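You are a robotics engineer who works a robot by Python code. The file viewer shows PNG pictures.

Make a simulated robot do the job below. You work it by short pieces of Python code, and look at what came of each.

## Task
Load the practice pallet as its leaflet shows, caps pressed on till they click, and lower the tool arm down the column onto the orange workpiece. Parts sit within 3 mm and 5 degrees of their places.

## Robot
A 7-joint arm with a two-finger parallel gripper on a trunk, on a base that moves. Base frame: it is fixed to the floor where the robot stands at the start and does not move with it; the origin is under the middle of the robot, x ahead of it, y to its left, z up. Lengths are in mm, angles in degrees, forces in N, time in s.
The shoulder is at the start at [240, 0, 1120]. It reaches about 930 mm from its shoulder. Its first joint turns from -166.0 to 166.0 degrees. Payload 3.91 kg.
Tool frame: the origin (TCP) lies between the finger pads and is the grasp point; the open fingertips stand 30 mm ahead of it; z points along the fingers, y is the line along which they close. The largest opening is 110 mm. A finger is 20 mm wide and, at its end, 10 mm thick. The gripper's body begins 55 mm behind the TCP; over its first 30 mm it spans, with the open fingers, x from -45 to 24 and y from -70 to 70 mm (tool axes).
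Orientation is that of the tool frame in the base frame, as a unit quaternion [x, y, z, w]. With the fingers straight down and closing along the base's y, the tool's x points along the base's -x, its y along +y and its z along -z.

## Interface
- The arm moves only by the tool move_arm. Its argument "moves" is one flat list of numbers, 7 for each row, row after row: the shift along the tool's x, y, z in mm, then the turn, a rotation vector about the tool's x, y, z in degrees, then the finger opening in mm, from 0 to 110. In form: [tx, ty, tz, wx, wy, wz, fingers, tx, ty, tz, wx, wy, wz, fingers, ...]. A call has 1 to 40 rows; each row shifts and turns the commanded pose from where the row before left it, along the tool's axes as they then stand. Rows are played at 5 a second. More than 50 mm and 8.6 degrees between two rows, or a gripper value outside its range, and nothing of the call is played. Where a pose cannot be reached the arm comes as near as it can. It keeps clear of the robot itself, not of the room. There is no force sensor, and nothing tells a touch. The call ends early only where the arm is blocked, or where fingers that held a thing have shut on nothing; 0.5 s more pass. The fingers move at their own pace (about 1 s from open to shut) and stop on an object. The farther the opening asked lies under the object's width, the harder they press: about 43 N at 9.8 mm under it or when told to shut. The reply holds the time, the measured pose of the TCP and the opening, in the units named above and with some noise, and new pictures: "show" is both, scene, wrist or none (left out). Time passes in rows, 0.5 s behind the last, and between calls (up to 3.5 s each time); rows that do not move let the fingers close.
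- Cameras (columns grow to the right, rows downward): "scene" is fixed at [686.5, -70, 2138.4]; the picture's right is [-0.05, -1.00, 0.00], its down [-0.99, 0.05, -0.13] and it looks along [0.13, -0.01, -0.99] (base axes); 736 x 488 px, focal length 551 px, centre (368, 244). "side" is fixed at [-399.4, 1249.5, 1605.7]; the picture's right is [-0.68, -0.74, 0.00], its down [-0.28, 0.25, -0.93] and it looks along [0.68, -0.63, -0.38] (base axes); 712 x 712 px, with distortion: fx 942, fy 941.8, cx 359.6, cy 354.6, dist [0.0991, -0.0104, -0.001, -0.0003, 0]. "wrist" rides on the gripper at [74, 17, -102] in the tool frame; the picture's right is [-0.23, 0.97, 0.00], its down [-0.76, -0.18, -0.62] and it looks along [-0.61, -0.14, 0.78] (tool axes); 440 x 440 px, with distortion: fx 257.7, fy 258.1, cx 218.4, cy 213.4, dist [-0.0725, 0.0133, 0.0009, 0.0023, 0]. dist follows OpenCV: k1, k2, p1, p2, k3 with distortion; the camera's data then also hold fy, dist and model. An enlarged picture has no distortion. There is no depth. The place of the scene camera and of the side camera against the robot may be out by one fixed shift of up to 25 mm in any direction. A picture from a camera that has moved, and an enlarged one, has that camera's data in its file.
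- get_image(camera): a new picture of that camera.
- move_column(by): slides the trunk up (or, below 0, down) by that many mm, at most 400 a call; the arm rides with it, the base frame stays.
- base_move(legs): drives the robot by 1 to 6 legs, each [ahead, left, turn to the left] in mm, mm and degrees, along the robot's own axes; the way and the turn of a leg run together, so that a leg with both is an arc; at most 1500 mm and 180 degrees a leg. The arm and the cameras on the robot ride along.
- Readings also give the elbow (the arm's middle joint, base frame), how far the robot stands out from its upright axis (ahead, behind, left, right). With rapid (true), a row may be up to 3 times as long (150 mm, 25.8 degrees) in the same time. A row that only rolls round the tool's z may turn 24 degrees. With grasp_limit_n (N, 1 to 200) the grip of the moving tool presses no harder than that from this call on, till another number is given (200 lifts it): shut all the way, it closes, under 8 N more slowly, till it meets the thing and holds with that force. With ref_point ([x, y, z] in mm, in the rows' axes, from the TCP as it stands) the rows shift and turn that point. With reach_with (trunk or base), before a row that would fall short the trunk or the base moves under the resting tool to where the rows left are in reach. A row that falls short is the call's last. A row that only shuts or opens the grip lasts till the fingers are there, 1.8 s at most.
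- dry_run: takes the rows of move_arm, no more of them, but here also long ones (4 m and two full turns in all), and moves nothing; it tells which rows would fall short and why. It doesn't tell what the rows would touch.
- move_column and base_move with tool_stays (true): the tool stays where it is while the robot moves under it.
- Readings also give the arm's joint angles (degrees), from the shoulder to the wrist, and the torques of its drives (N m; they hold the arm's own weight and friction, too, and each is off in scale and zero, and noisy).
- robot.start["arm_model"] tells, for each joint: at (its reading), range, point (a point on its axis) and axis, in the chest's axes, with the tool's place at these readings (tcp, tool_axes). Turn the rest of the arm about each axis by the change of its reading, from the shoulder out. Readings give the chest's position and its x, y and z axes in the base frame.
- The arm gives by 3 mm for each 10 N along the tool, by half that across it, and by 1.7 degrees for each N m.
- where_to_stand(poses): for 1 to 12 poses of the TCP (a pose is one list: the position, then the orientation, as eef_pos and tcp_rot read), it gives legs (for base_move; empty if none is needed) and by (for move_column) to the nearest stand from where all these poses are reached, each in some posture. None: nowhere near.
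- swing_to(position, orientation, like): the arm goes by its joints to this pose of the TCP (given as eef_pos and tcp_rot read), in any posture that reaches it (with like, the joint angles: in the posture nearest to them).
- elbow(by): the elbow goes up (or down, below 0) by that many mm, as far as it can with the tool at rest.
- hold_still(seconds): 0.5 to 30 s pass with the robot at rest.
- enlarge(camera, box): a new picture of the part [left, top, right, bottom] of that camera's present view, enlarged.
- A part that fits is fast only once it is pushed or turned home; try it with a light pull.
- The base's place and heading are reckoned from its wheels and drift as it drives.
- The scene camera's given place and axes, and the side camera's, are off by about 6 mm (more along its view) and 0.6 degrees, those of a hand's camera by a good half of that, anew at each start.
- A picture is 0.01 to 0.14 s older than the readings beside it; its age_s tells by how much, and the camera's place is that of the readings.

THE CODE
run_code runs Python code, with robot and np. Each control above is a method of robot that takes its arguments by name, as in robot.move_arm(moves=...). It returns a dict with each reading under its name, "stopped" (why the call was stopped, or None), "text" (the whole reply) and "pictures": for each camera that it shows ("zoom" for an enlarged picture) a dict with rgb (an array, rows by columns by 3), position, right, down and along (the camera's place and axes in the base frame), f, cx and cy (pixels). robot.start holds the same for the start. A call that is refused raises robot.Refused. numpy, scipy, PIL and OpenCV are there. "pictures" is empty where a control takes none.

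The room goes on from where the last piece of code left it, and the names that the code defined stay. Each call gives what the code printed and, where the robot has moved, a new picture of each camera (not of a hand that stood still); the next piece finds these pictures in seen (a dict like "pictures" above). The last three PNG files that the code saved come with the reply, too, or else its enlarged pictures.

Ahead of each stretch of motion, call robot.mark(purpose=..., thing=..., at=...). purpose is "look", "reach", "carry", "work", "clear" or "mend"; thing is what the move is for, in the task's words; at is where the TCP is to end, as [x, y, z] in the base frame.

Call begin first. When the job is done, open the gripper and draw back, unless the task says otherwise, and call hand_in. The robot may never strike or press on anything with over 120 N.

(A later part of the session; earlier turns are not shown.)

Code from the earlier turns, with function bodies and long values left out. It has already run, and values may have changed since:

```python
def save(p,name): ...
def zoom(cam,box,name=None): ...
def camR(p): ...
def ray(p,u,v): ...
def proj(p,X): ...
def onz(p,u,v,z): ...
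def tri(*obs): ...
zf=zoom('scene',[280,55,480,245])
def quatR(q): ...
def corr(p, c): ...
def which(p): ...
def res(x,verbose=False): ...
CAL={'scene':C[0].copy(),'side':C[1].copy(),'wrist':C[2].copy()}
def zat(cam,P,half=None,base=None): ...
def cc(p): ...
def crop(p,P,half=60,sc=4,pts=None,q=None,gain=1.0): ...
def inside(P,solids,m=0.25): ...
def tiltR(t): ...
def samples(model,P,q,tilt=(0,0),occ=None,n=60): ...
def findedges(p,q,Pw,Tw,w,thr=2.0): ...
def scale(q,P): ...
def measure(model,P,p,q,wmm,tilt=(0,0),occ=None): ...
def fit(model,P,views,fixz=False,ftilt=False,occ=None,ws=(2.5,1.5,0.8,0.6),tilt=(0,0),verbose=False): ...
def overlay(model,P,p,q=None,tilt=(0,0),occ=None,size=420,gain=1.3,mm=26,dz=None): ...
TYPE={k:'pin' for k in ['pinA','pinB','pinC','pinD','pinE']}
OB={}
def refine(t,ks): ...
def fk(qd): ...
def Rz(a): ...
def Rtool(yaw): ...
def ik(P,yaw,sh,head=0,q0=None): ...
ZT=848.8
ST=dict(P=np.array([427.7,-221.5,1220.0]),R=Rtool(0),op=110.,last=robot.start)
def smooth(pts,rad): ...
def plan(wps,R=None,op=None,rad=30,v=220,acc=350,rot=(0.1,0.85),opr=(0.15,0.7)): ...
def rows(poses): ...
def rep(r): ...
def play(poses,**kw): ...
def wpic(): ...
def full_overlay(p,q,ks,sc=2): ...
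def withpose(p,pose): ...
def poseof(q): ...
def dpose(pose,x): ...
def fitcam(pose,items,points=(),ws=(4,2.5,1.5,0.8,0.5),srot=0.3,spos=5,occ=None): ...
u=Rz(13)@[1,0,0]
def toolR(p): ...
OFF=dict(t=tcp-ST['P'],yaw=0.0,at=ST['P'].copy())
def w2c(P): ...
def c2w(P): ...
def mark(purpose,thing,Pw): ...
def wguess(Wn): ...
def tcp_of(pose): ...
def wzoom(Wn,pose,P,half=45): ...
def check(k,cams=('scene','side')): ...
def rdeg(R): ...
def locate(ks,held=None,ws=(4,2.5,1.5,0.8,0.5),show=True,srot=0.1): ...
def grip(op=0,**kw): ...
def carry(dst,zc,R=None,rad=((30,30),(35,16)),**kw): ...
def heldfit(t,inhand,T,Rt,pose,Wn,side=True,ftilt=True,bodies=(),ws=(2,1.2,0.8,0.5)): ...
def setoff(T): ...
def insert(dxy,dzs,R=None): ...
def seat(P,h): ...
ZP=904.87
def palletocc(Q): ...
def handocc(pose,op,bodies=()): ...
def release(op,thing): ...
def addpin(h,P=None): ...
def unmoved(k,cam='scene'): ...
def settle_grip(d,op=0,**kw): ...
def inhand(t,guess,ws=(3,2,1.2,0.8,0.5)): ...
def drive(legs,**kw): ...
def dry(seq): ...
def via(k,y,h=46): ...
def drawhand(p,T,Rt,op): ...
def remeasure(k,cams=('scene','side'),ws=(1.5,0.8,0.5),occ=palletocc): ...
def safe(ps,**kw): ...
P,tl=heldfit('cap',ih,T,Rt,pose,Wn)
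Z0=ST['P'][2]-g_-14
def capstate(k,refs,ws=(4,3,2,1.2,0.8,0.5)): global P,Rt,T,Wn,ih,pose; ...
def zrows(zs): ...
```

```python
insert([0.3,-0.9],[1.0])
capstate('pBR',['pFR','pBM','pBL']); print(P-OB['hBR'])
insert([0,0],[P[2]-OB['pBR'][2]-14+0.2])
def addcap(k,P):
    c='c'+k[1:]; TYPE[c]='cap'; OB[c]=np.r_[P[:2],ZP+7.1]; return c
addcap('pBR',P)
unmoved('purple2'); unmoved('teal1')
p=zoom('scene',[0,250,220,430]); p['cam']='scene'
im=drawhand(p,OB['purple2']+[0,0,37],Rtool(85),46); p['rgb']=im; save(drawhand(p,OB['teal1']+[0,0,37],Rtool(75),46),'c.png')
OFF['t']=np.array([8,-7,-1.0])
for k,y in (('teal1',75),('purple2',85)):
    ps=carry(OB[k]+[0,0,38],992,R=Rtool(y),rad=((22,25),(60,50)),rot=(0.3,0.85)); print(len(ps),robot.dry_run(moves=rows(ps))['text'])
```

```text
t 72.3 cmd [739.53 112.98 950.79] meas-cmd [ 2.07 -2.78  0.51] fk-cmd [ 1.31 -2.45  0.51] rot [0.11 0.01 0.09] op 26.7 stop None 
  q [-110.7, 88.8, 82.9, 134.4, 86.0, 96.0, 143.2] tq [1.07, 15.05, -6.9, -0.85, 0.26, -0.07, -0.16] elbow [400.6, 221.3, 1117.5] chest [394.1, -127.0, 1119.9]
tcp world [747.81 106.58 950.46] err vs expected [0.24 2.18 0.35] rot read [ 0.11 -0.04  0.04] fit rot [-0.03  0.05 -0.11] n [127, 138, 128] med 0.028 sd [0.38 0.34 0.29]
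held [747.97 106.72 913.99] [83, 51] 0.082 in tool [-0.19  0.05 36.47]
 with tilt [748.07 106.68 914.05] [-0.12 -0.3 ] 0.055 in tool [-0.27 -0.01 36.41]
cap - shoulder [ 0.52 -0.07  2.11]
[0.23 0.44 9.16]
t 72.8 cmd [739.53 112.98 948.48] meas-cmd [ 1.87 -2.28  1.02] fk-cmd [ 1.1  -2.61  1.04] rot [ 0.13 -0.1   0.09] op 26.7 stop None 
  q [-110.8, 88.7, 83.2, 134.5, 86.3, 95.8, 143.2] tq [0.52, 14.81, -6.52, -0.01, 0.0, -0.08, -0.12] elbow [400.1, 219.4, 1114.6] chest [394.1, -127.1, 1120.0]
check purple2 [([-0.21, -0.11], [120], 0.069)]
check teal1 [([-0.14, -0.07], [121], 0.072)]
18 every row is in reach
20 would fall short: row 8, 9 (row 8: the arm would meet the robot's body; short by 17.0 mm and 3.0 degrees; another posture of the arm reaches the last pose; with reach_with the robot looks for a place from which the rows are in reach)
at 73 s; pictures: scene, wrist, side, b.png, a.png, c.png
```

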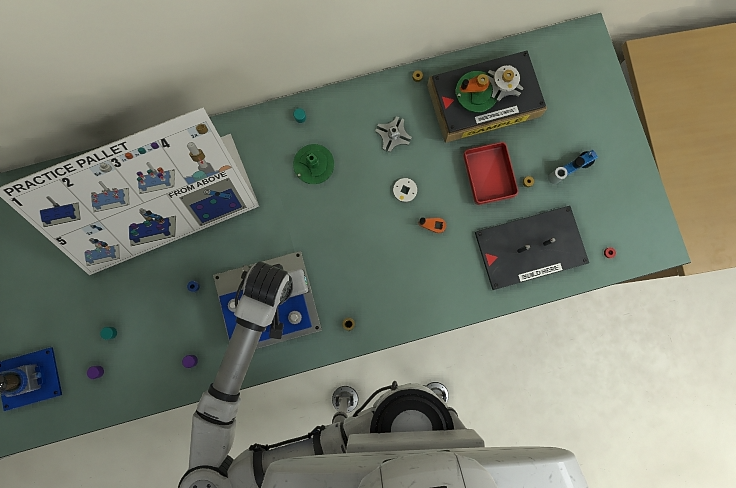

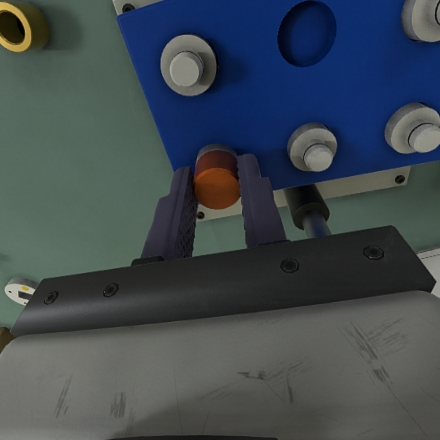

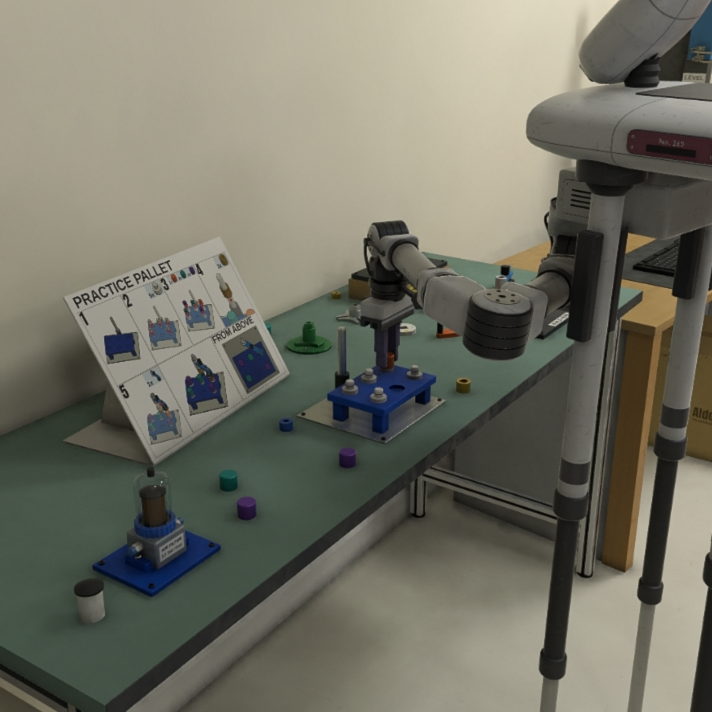

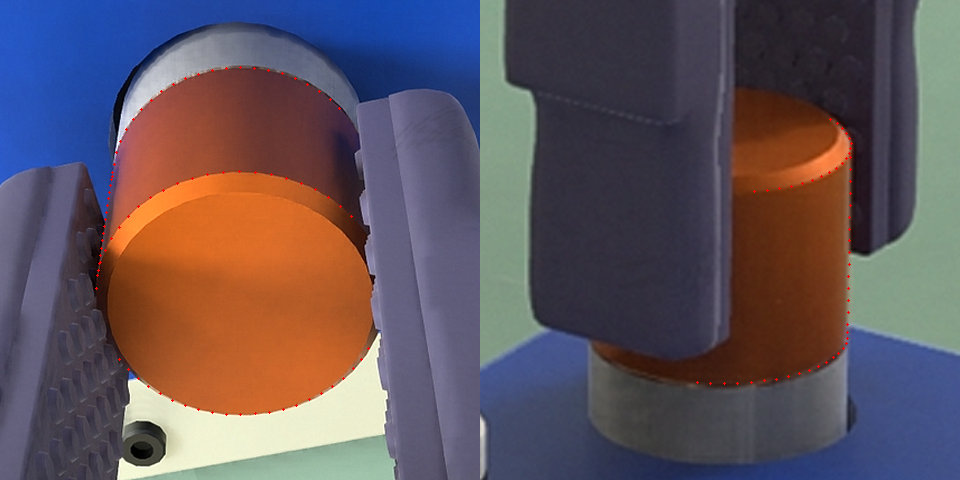

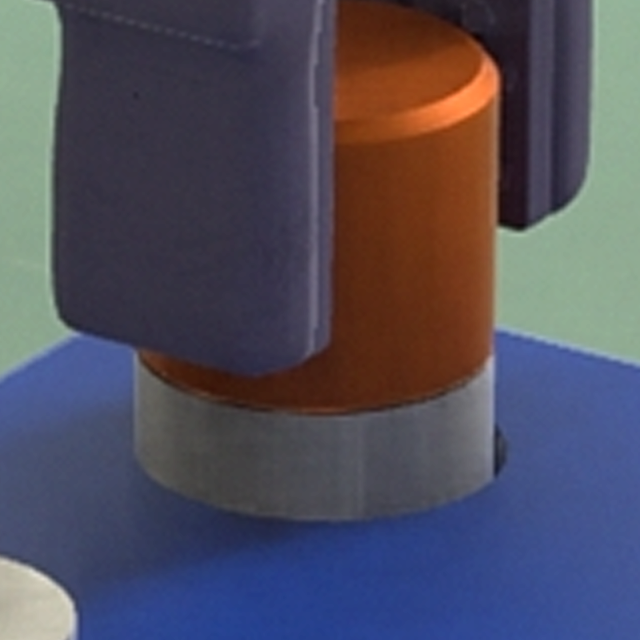

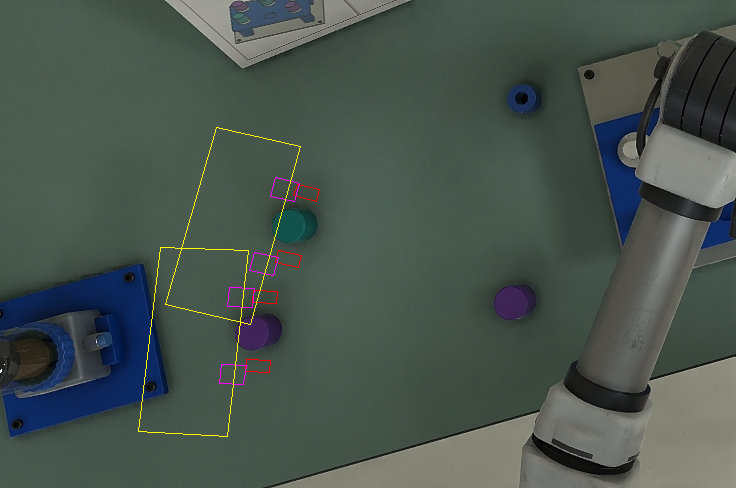

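```python
release(46,'orange cap')
tgt=OB['teal1']+[0,0,37.5]; mark('reach','teal cap',tgt)
safe(carry(tgt,992,R=Rtool(75),rad=((16,25),(60,50)),rot=(0.3,0.85)))
T,Rt,pose,Wn=locate(['teal1','purple2']); print('cap in tool',Rt.T@(OB['teal1']-T))
```

```text
t 73.5 cmd [739.53 112.98 948.48] meas-cmd [ 1.97 -1.28 -0.18] fk-cmd [ 1.41 -2.76  0.12] rot [ 0.13 -0.1   0.09] op 45.7 stop None 
  q [-110.8, 88.6, 83.3, 134.5, 86.4, 95.7, 143.2] tq [0.82, 14.52, -6.75, 0.2, 0.05, -0.06, -0.08] elbow [398.0, 225.6, 1114.1] chest [394.1, -127.0, 1119.9]
t 77.7 cmd [664.22 527.81 887.29] meas-cmd [ 0.38 -2.11  1.31] fk-cmd [ 1.4  -2.65  1.39] rot [-0.07  0.09 -0.27] op 45.7 stop None 
  q [-101.9, 86.3, 87.5, 53.4, 94.5, 89.9, 153.9] tq [0.38, 25.54, -5.75, 1.38, 0.05, -0.06, -0.1] elbow [454.1, 229.9, 1098.6] chest [394.2, -127.0, 1119.4]
tcp world [673.27 522.1  886.89] err vs expected [-0.04  1.1   0.61] rot read [-0.14  0.13 -0.25] fit rot [-0.01  0.   -0.  ] n [119, 120] med 0.062 sd [0.29 0.24 0.24]
cap in tool [ 0.93 -0.39 38.11]
at 78 s; pictures: scene, wrist, side, a.png
```

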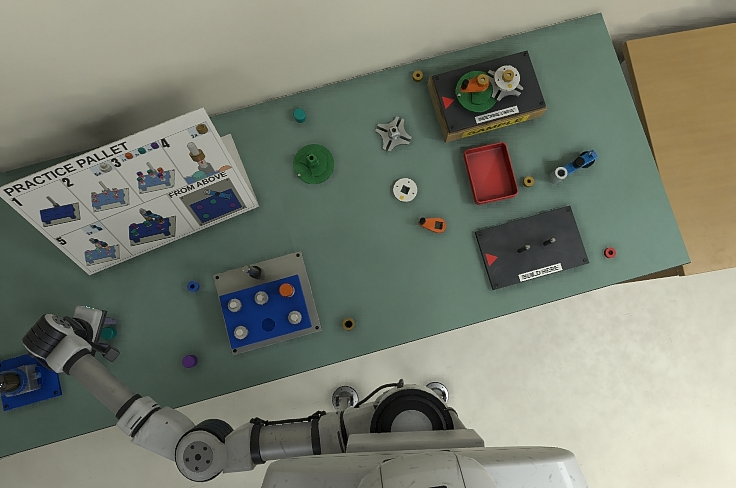

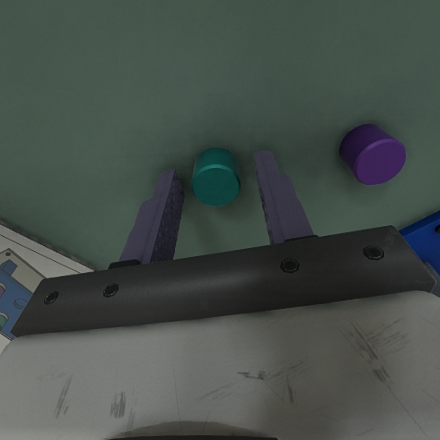

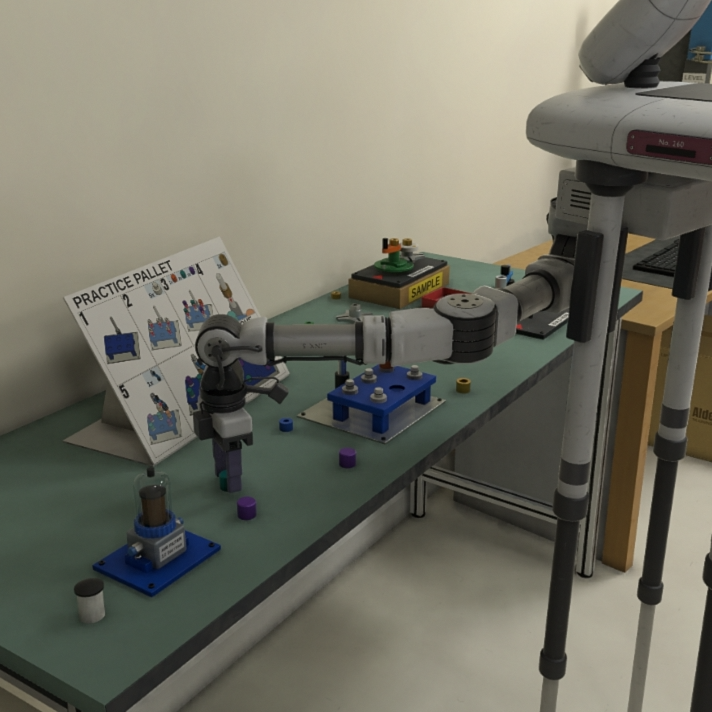

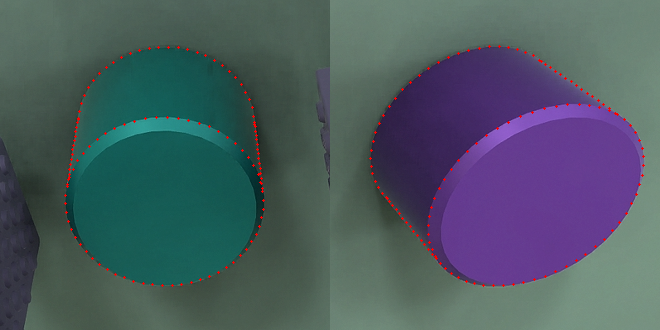

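```python
setoff(T); OFF_teal=(OFF['at'].copy(),OFF['t'].copy())
for k in ['pBL','pBM','pFL','pFR']: remeasure(k)
remeasure('cBR',('scene',))
grip(0)
ih=inhand('cap',[0.9,0,38])
OFF['t']=np.array([8.0,-6.2,-0.7]); OFF['at']=np.array([740,113,957.])
R=Rtool(18); dst=OB['pBM']+[0,0,28]-R@ih; mark('carry','teal cap',dst-[0,0,14])
safe(carry(dst+[0,0,4.5],992,R=R,rad=((60,45),(30,18)),rot=(0.2,0.75)))
T,Rt,pose,Wn=locate(['hFM','pFR','pFL','pBL'],held=('cap',ih),srot=0.2)
P,tl=heldfit('cap',ih,T,Rt,pose,Wn); print('to pin top',OB['pBM']+[0,0,28]-P)
```

```text
offset [ 9.05 -5.71 -0.39]
pBL [721.4  223.35 897.98] [ 0.58  0.14 -6.91] [120, 129] 0.04
pBM [734.71 164.76 897.97] [ 0.39  0.03 -6.95] [121, 129] 0.035
pFL [661.83 210.23 897.91] [-0.46  0.53 -6.93] [122, 129] 0.041
pFR [689.14  92.23 897.9 ] [-0.19 -0.48 -6.94] [105, 131] 0.036
cBR [748.23 106.61 911.97] [0.39 0.38 7.08] [89] 0.113
t 78.8 cmd [664.22 527.81 887.29] meas-cmd [ 1.88 -2.51  1.41] fk-cmd [ 1.63 -2.39  1.39] rot [ 0.    0.   -0.27] op 26.3 stop None 
  q [-101.9, 86.3, 87.5, 53.4, 94.5, 89.8, 153.8] tq [0.93, 25.71, -6.35, 1.2, 0.04, 0.01, -0.11] elbow [454.2, 228.1, 1096.7] chest [394.2, -127.0, 1119.4]
held [673.01 521.21 848.59] [82] 0.057 in tool [ 0.91  0.   38.31]
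t 82.6 cmd [727.43 171.2  969.47] meas-cmd [ 0.57 -1.9  -0.27] fk-cmd [ 0.85 -1.44  0.6 ] rot [-0.05  0.34 -0.17] op 26.3 stop None 
  q [-115.4, 93.3, 82.2, 127.5, 82.7, 94.4, 149.6] tq [0.58, 14.97, -7.5, -0.65, 0.03, 0.01, -0.11] elbow [369.3, 212.4, 1143.8] chest [394.0, -126.3, 1119.0]
tcp world [735.55 164.93 968.65] err vs expected [-0.03 -0.1  -0.12] rot read [ 0.09  0.22 -0.09] fit rot [-0.04  0.04 -0.11] n [60, 144, 149, 132] med 0.029 sd [0.39 0.4  0.14]
held [734.6  164.69 930.36] [82, 61] 0.059 in tool [ 0.82 -0.03 38.3 ]
 with tilt [734.67 164.68 930.41] [-0.07 -0.29] 0.057 in tool [ 0.75 -0.06 38.25]
to pin top [ 0.04  0.07 -4.44]
at 83 s; pictures: scene, wrist, side, a.png, b.png
```

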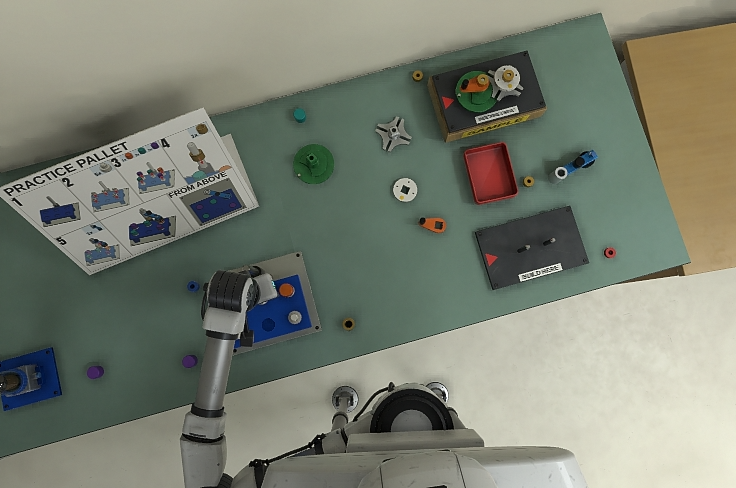

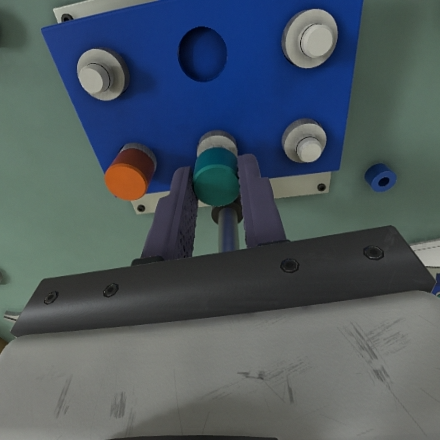

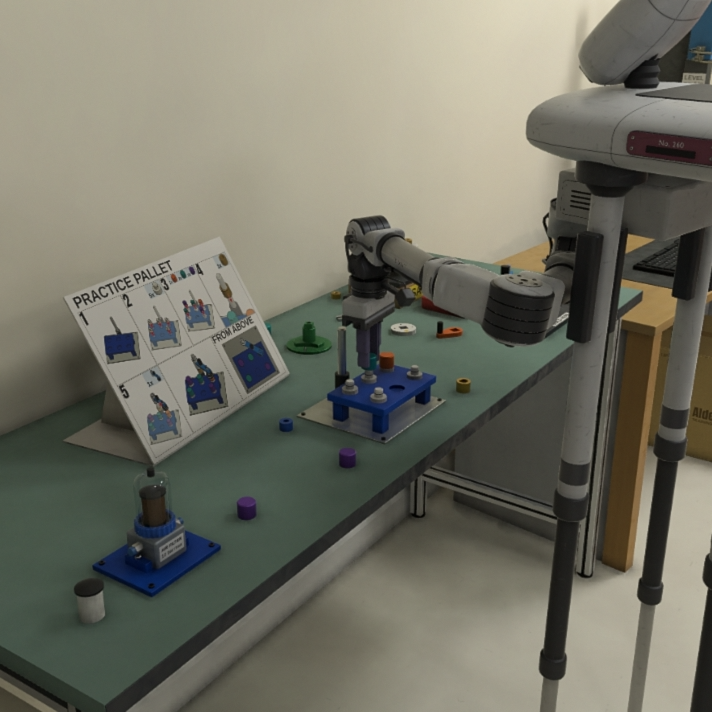

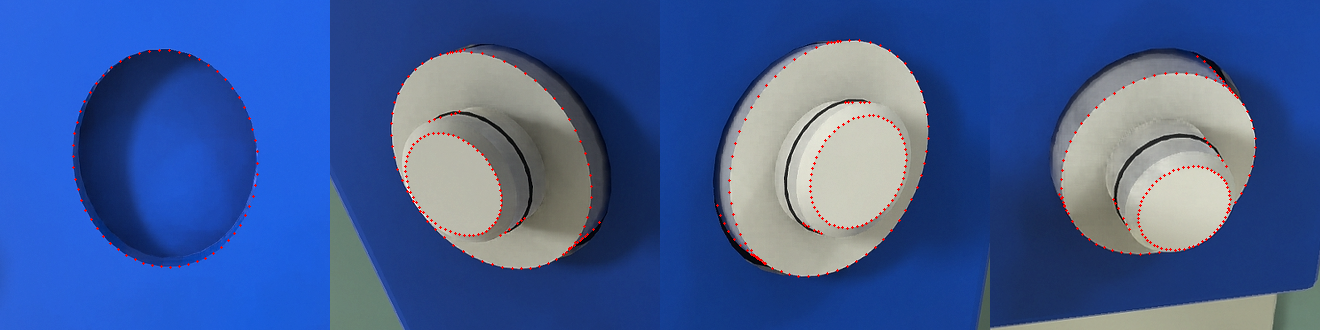

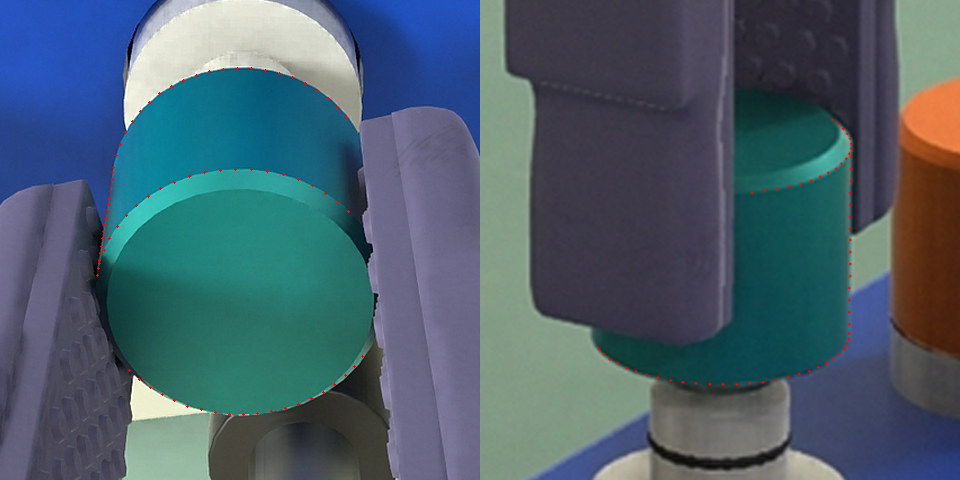

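```python
def presscap(k,thing,refs,over=9):
    global ih,Z0
    setoff(T); ih=Rt.T@(P-T)
    d=OB[k]+[0,0,28]-P; g_=-d[2]; d[:2]+=0.5*(OB['h'+k[1:]]-OB[k])[:2]
    mark('work',thing,T+d-[0,0,14]); Z0=ST['P'][2]-g_-14
    insert(d,[g_*0.4,g_,g_+3.5,g_+8,g_+12.5,g_+17,g_+14+over*0.7,g_+14+over])
    capstate(k,refs); assert abs(P[2]-OB[k][2]-14)<0.8
    zrows([Z0-4,Z0+0.5,Z0+3]); capstate(k,refs); print('vs hole',P-OB['h'+k[1:]])
presscap('pBM','teal cap',['pFR','pFL','pBL'])
```

```text
offset [ 8.12 -6.27 -0.82]
t 84.3 cmd [727.27 171.25 942.03] meas-cmd [ 1.03 -2.35  8.97] fk-cmd [ 1.9  -2.2   8.44] rot [ 0.17 -0.32 -0.05] op 26.3 stop None 
  q [-115.6, 91.9, 84.8, 128.0, 85.5, 92.8, 149.6] tq [0.81, 11.79, 0.56, -0.14, 0.36, 0.02, -0.14] elbow [368.8, 212.4, 1137.6] chest [393.9, -127.4, 1118.4]
tcp world [735.27 164.85 950.18] err vs expected [-0.12 -0.14 -0.  ] rot read [ 0.19 -0.2  -0.1 ] fit rot [-0.01  0.04 -0.11] n [140, 148, 128] med 0.028 sd [0.34 0.37 0.14]
held [734.46 164.64 911.74] [82, 60] 0.104 in tool [ 0.97 -0.04 38.44]
 with tilt [734.66 164.66 911.92] [ 0.02 -0.67] 0.055 in tool [ 0.78 -0.08 38.25]
cap - shoulder [-0.06 -0.09 -0.04]
t 85.3 cmd [727.27 171.25 954.03] meas-cmd [ 0.43 -1.15  0.87] fk-cmd [ 1.25 -1.5  -1.45] rot [ 0.1   0.13 -0.05] op 26.3 stop None 
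  q [-115.6, 92.3, 84.3, 127.8, 84.7, 93.2, 149.6] tq [0.9, 15.96, -7.46, -0.6, 0.0, 0.06, -0.18] elbow [367.5, 211.2, 1135.2] chest [394.4, -126.9, 1117.0]
tcp world [735.21 165.48 953.23] err vs expected [-0.19  0.49 -0.85] rot read [0.01 0.15 0.04] fit rot [ 0.02  0.07 -0.22] n [141, 149, 127] med 0.027 sd [0.35 0.38 0.14]
held [734.28 165.22 914.92] [82, 60] 0.071 in tool [ 0.83 -0.04 38.32]
 with tilt [734.34 165.18 915.  ] [-0.17 -0.31] 0.047 in tool [ 0.78 -0.09 38.24]
cap - shoulder [-0.37  0.43  3.03]
vs hole [ 0.02  0.46 10.09]
at 85 s; pictures: scene, wrist, side, b.png, a.png
```

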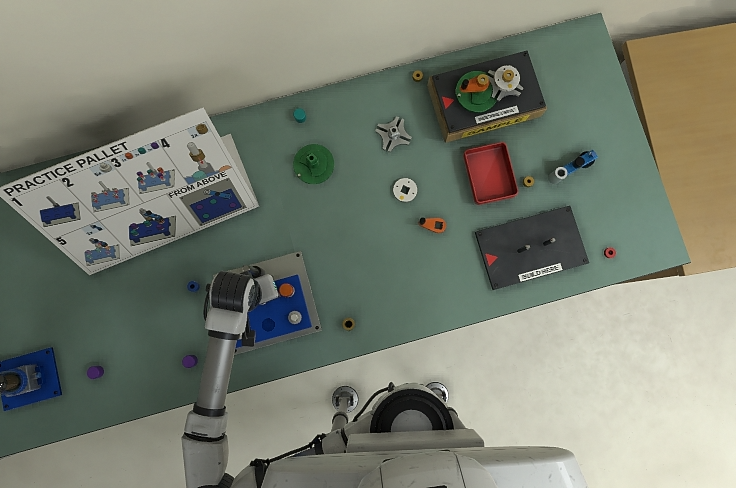

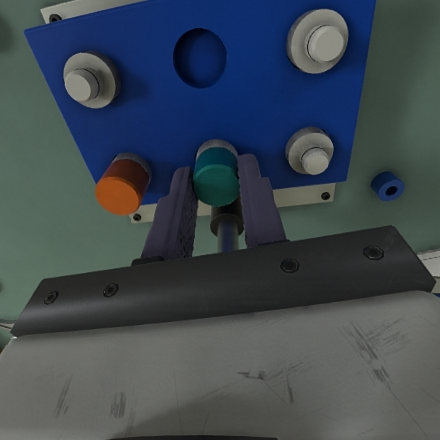

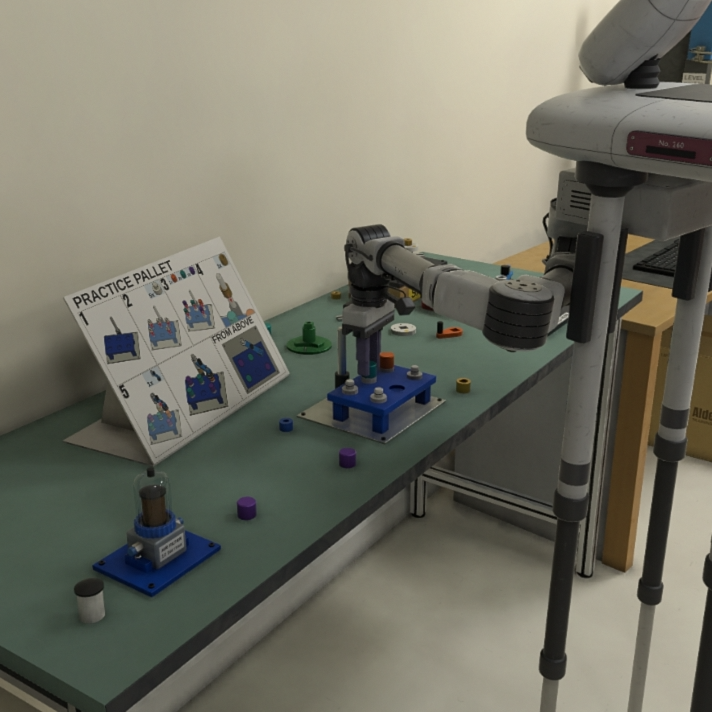

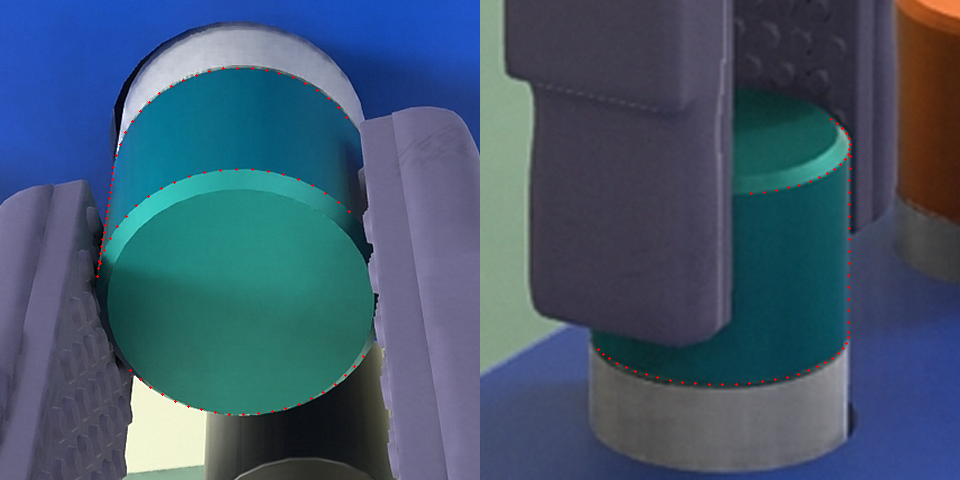

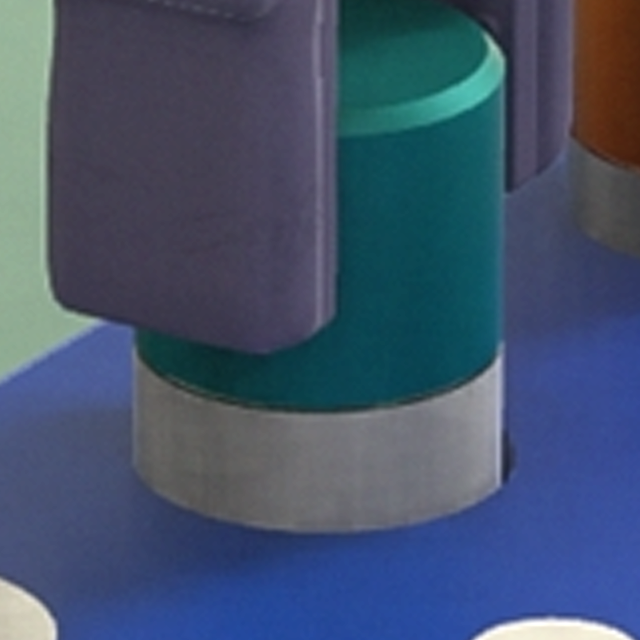

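```python
def setdown(k,thing,op=46):
    d=OB['h'+k[1:]]-P; insert(d*0.7,[P[2]-OB[k][2]-14+0.3]); addcap(k,OB['h'+k[1:]]); release(op,thing)
def carryvia(dst,zc,via,R=None,rad=((16,25),120,(60,50)),**kw):
    a=ST['P'].copy(); d=w2c(dst); z=zc-OFF['t'][2]
    return plan([np.r_[a[:2],z],w2c(np.r_[via,zc]),np.r_[d[:2],z],d],R=R,rad=list(rad),**kw)
unmoved('purple2')
setdown('pBM','teal cap')
OFF['at'],OFF['t']=OFF_teal[0].copy(),OFF_teal[1].copy()
tgt=OB['purple2']+[0,0,37.5]; mark('reach','purple cap',tgt)
safe(carryvia(tgt,990,[700,350],R=Rtool(85),rot=(0.2,0.8)))
T,Rt,pose,Wn=locate(['purple2']); print('cap in tool',Rt.T@(OB['purple2']-T))
```

```text
check purple2 [([-0.22, -0.12], [120], 0.07)]
t 85.8 cmd [727.26 170.93 950.7 ] meas-cmd [ 2.14 -1.03  1.2 ] fk-cmd [ 0.98 -1.55 -0.91] rot [ 0.1   0.13 -0.05] op 26.3 stop None 
  q [-115.6, 92.1, 84.7, 127.9, 85.1, 93.1, 149.6] tq [0.59, 15.43, -7.2, -0.41, 0.02, -0.04, -0.07] elbow [371.0, 212.6, 1133.9] chest [394.4, -127.0, 1117.2]
t 86.5 cmd [727.26 170.93 950.7 ] meas-cmd [ 0.84 -1.73 -0.8 ] fk-cmd [ 1.13 -1.39 -1.61] rot [ 0.1   0.13 -0.05] op 45.4 stop None 
  q [-115.6, 92.1, 84.8, 127.9, 85.2, 93.0, 149.6] tq [0.81, 14.93, -7.34, -0.38, 0.04, -0.02, -0.14] elbow [371.7, 211.0, 1134.3] chest [394.4, -127.0, 1117.1]
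t 90.6 cmd [578.81 554.82 886.61] meas-cmd [ 2.29 -2.02  0.89] fk-cmd [ 3.79 -2.56  0.18] rot [ 0.17  0.15 -0.27] op 45.4 stop None 
  q [-106.8, 86.7, 88.7, 48.5, 93.6, 88.8, 153.7] tq [0.29, 25.94, -5.65, 1.13, 0.13, -0.1, -0.17] elbow [427.0, 226.7, 1103.4] chest [394.9, -127.4, 1121.4]
tcp world [589.56 550.08 885.59] err vs expected [ 1.63  0.74 -0.62] rot read [ 0.12  0.2  -0.17] fit rot [-0.  0. -0.] n [119] med 0.036 sd [0.29 0.38 0.57]
cap in tool [ 0.95  1.42 36.88]
at 91 s; pictures: scene, wrist, side, a.png
```

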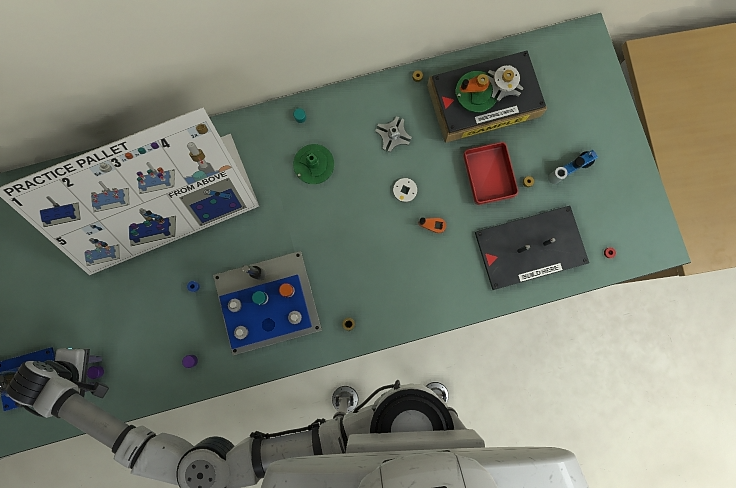

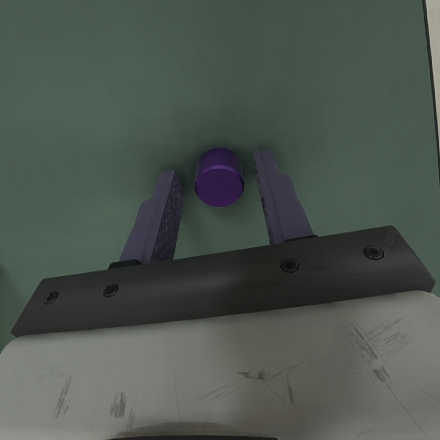

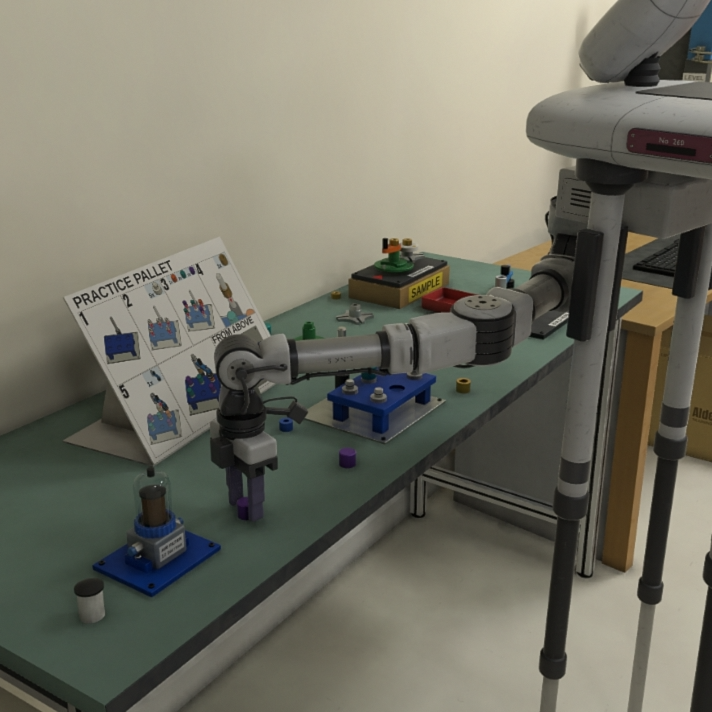

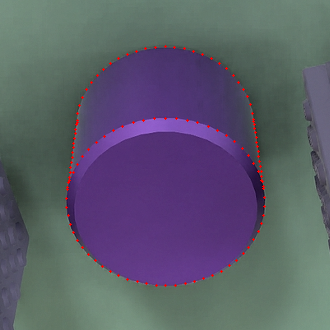

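```python
setoff(T)
for k in ['pBL','pFL','pFR','cBM']: remeasure(k,('scene',))
grip(0)
ih=inhand('cap',[0.9,0,37])
OFF['t']=np.array([8.5,-6.2,-0.7]); OFF['at']=np.array([727,171,957.])
R=Rtool(25); dst=OB['pBL']+[0,0,28]-R@ih; mark('carry','purple cap',dst-[0,0,14])
safe(carryvia(dst+[0,0,4.5],990,[690,380],R=R,rad=((70,55),90,(30,16)),rot=(0.25,0.85)))
T,Rt,pose,Wn=locate(['hFM','pFL','cBM','cBR'],held=('cap',ih),srot=0.15)
P,tl=heldfit('cap',ih,T,Rt,pose,Wn); print('to pin top',OB['pBL']+[0,0,28]-P)
```

```text
offset [10.75 -4.74 -1.02]
pBL [721.4  223.35 897.98] [ 0.58  0.14 -6.91] [121] 0.034
pFL [661.82 210.21 897.91] [-0.48  0.51 -6.93] [119] 0.036
pFR [689.13  92.23 897.9 ] [-0.2  -0.48 -6.94] [104] 0.033
cBM [734.48 165.4  911.97] [0.16 0.68 7.06] [89] 0.093
t 91.5 cmd [578.81 554.82 886.61] meas-cmd [ 1.79 -1.32  1.29] fk-cmd [ 2.46 -2.26  0.11] rot [ 0.24 -0.09 -0.11] op 26.7 stop None 
  q [-107.1, 86.6, 88.5, 48.6, 93.4, 88.6, 153.8] tq [0.47, 25.76, -5.98, 0.78, 0.09, -0.01, -0.14] elbow [421.7, 226.8, 1098.4] chest [394.8, -127.4, 1121.4]
held [589.45 549.33 848.64] [84] 0.042 in tool [ 0.93  0.14 36.95]
t 95.1 cmd [713.64 229.78 968.13] meas-cmd [ 0.86 -1.78 -1.03] fk-cmd [ 0.36 -2.96 -0.8 ] rot [-0.06 -0.25  0.07] op 26.7 stop None 
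  q [-117.3, 85.5, 78.8, 120.1, 88.2, 101.8, 152.4] tq [0.64, 16.01, -7.62, 0.37, 0.12, -0.09, -0.2] elbow [359.2, 207.4, 1096.1] chest [394.6, -128.0, 1118.2]
tcp world [720.78 223.9  966.78] err vs expected [-1.51  0.29 -0.66] rot read [-0.14 -0.05  0.07] fit rot [-0.02  0.01 -0.04] n [60, 118, 120, 113] med 0.05 sd [0.33 0.34 0.28]
held [720.04 223.58 929.8 ] [83, 57] 0.062 in tool [ 0.79  0.13 36.98]
 with tilt [720.02 223.59 929.78] [0.07 0.09] 0.058 in tool [ 0.8   0.15 36.99]
to pin top [ 1.37 -0.25 -3.8 ]
at 95 s; pictures: scene, wrist, side, a.png, b.png
```

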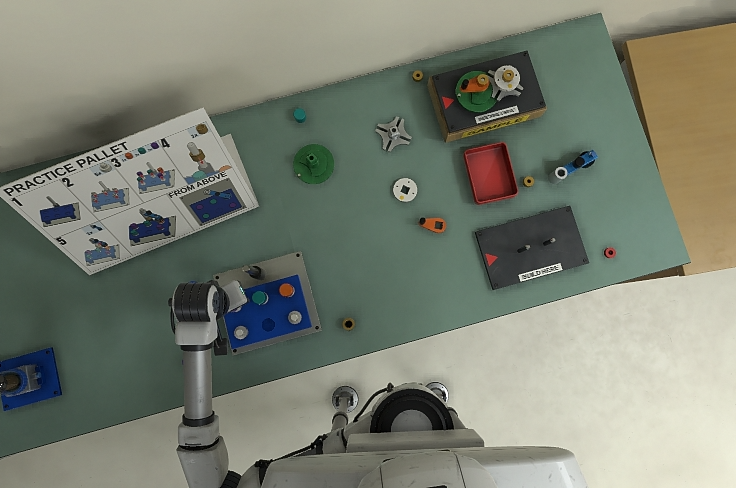

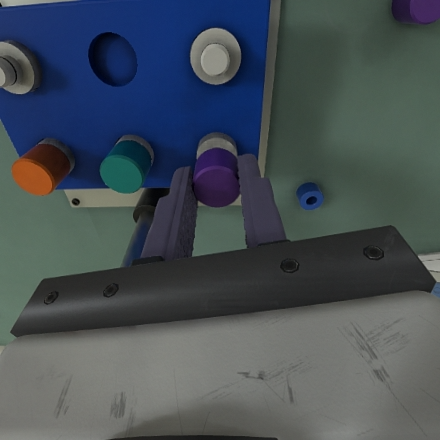

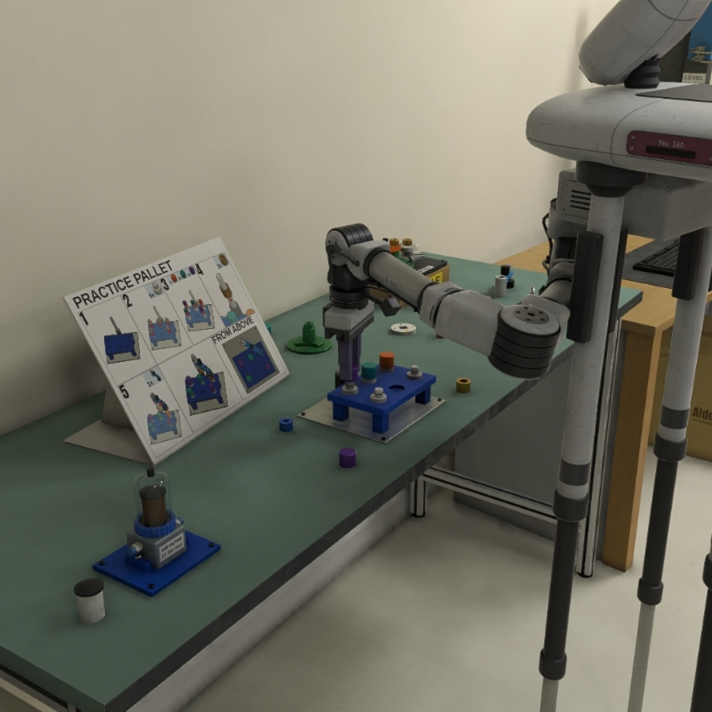

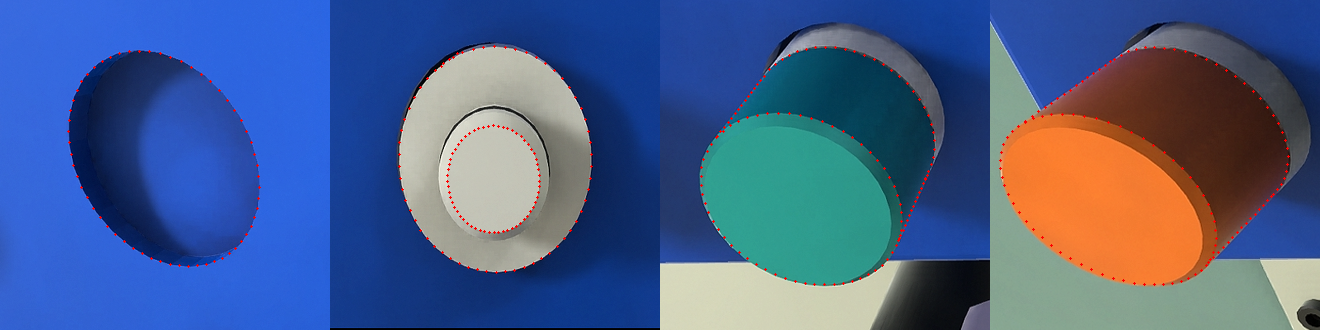

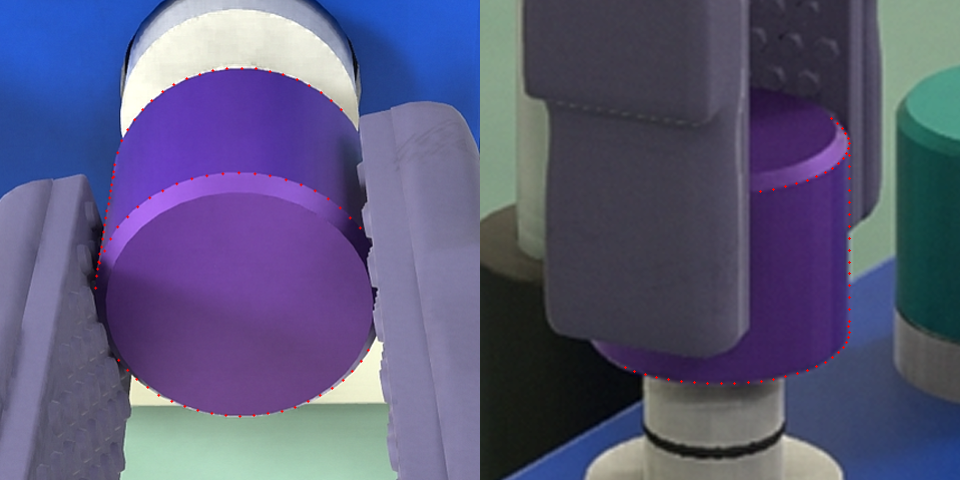

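```python
presscap('pBL','purple cap',['hFM','pFL','cBM'])
```

```text
offset [ 7.14 -5.88 -1.36]
t 96.8 cmd [714.73 229.47 941.34] meas-cmd [-0.43 -1.77  8.26] fk-cmd [ 0.18 -2.42  9.21] rot [-0.2  -0.16 -0.04] op 26.7 stop None 
  q [-117.1, 82.3, 80.2, 120.2, 91.6, 102.2, 152.7] tq [1.32, 11.53, -1.37, -0.54, 0.78, -0.72, -0.06] elbow [361.0, 206.3, 1078.8] chest [393.4, -128.2, 1121.4]
tcp world [721.96 224.02 949.06] err vs expected [0.09 0.43 0.82] rot read [-0.18 -0.11  0.12] fit rot [-0.02  0.06 -0.06] n [60, 119, 120] med 0.034 sd [0.37 0.4  0.31]
held [721.54 223.68 911.51] [84, 57] 0.073 in tool [ 0.5   0.01 37.55]
 with tilt [721.55 223.66 911.51] [-0.09 -0.03] 0.08 in tool [ 0.5  -0.02 37.55]
cap - shoulder [ 0.15  0.31 -0.48]
t 97.7 cmd [714.73 229.47 953.34] meas-cmd [-0.13 -1.77  0.16] fk-cmd [ 0.58 -2.81 -0.09] rot [-0.09 -0.14  0.18] op 26.7 stop None 
  q [-117.4, 84.5, 80.6, 120.3, 89.9, 100.8, 152.4] tq [0.13, 16.18, -8.08, 0.61, 0.13, -0.25, -0.08] elbow [358.6, 207.4, 1092.7] chest [394.8, -127.9, 1119.1]
tcp world [722.08 223.7  952.41] err vs expected [0.21 0.12 0.27] rot read [-0.13  0.01  0.07] fit rot [-0.02  0.04  0.03] n [59, 119, 120] med 0.033 sd [0.39 0.41 0.3 ]
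held [721.82 223.37 914.41] [84, 58] 0.067 in tool [ 0.3  -0.11 38.  ]
 with tilt [721.75 223.36 914.41] [-0.13  0.2 ] 0.055 in tool [ 0.37 -0.1  38.  ]
cap - shoulder [0.36 0.01 2.42]
vs hole [0.93 0.15 9.51]
at 98 s; pictures: scene, wrist, side, b.png, a.png
```

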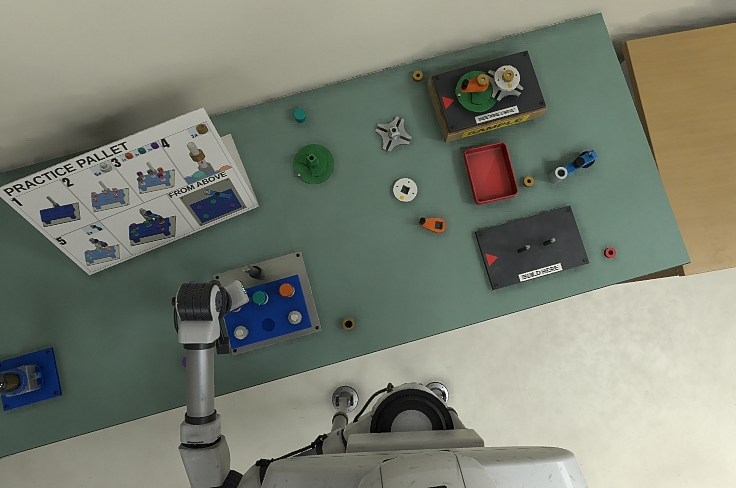

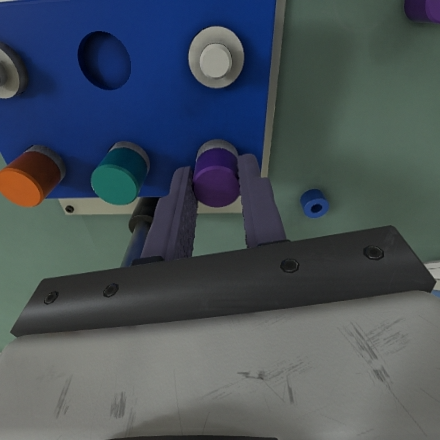

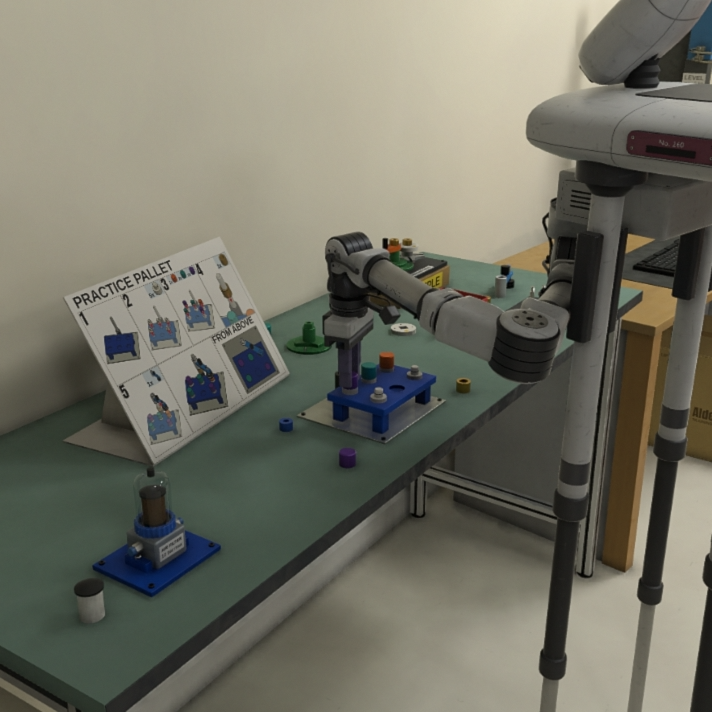

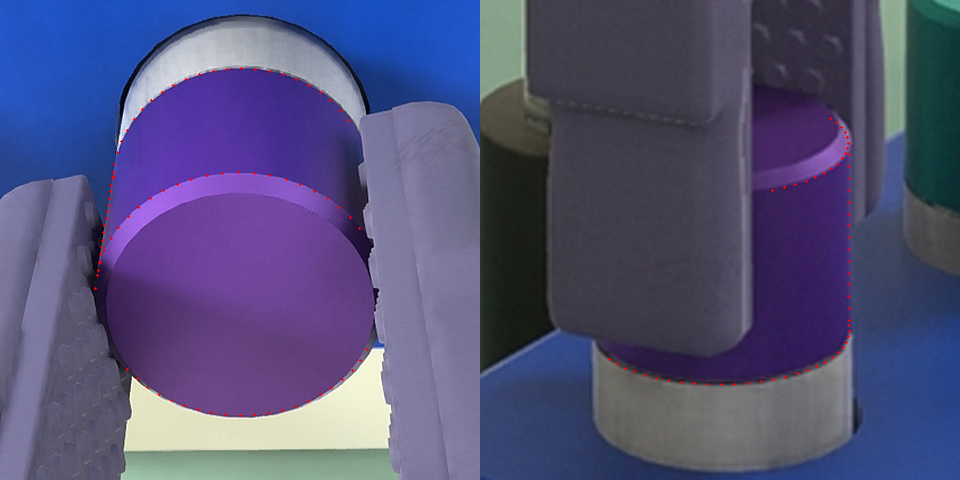

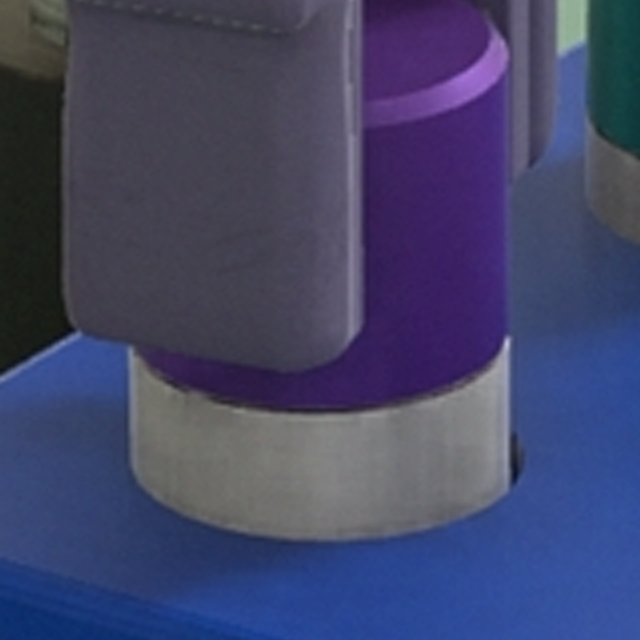

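```python
P=T+Rt@[0.8,0.14,37.0]; print(P-OB['hBL'])
q=corr(zf,CAL['scene']); e1,e2=onz(q,0,139,ZT),onz(q,520,2,ZT); print(e1,e2,(e1-OB['teal2'])@u,(e2-OB['teal2'])@u,(e1-OB['orange'])@u)
unmoved('teal2')
p=zoom('scene',[190,30,400,220]); p['cam']='scene'; save(drawhand(p,OB['teal2']+[0,0,37],Rtool(15),46),'a.png')
zoom('side',[230,240,400,410],'b.png'); zoom('side',[0,380,160,540],'c.png')
for y in (13,16,20):
    ps=carryvia(OB['teal2']+[0,0,37.5],990,[760,70],R=Rtool(y),rad=((16,25),65,(60,50))); print(y,len(ps),robot.dry_run(moves=rows(ps))['text'])
```

```text
[ 0.44  0.18 10.51]
[1194.64  227.5   848.8 ] [1307.76 -269.05  848.8 ] 62.02372850958787 60.54356161615107 122.95952632869557
check teal2 [([-0.06, -0.03], [120], 0.077)]
13 22 every row is in reach
16 22 every row is in reach
20 22 every row is in reach
at 98 s; pictures: scene, wrist, side, a.png, b.png, c.png
```

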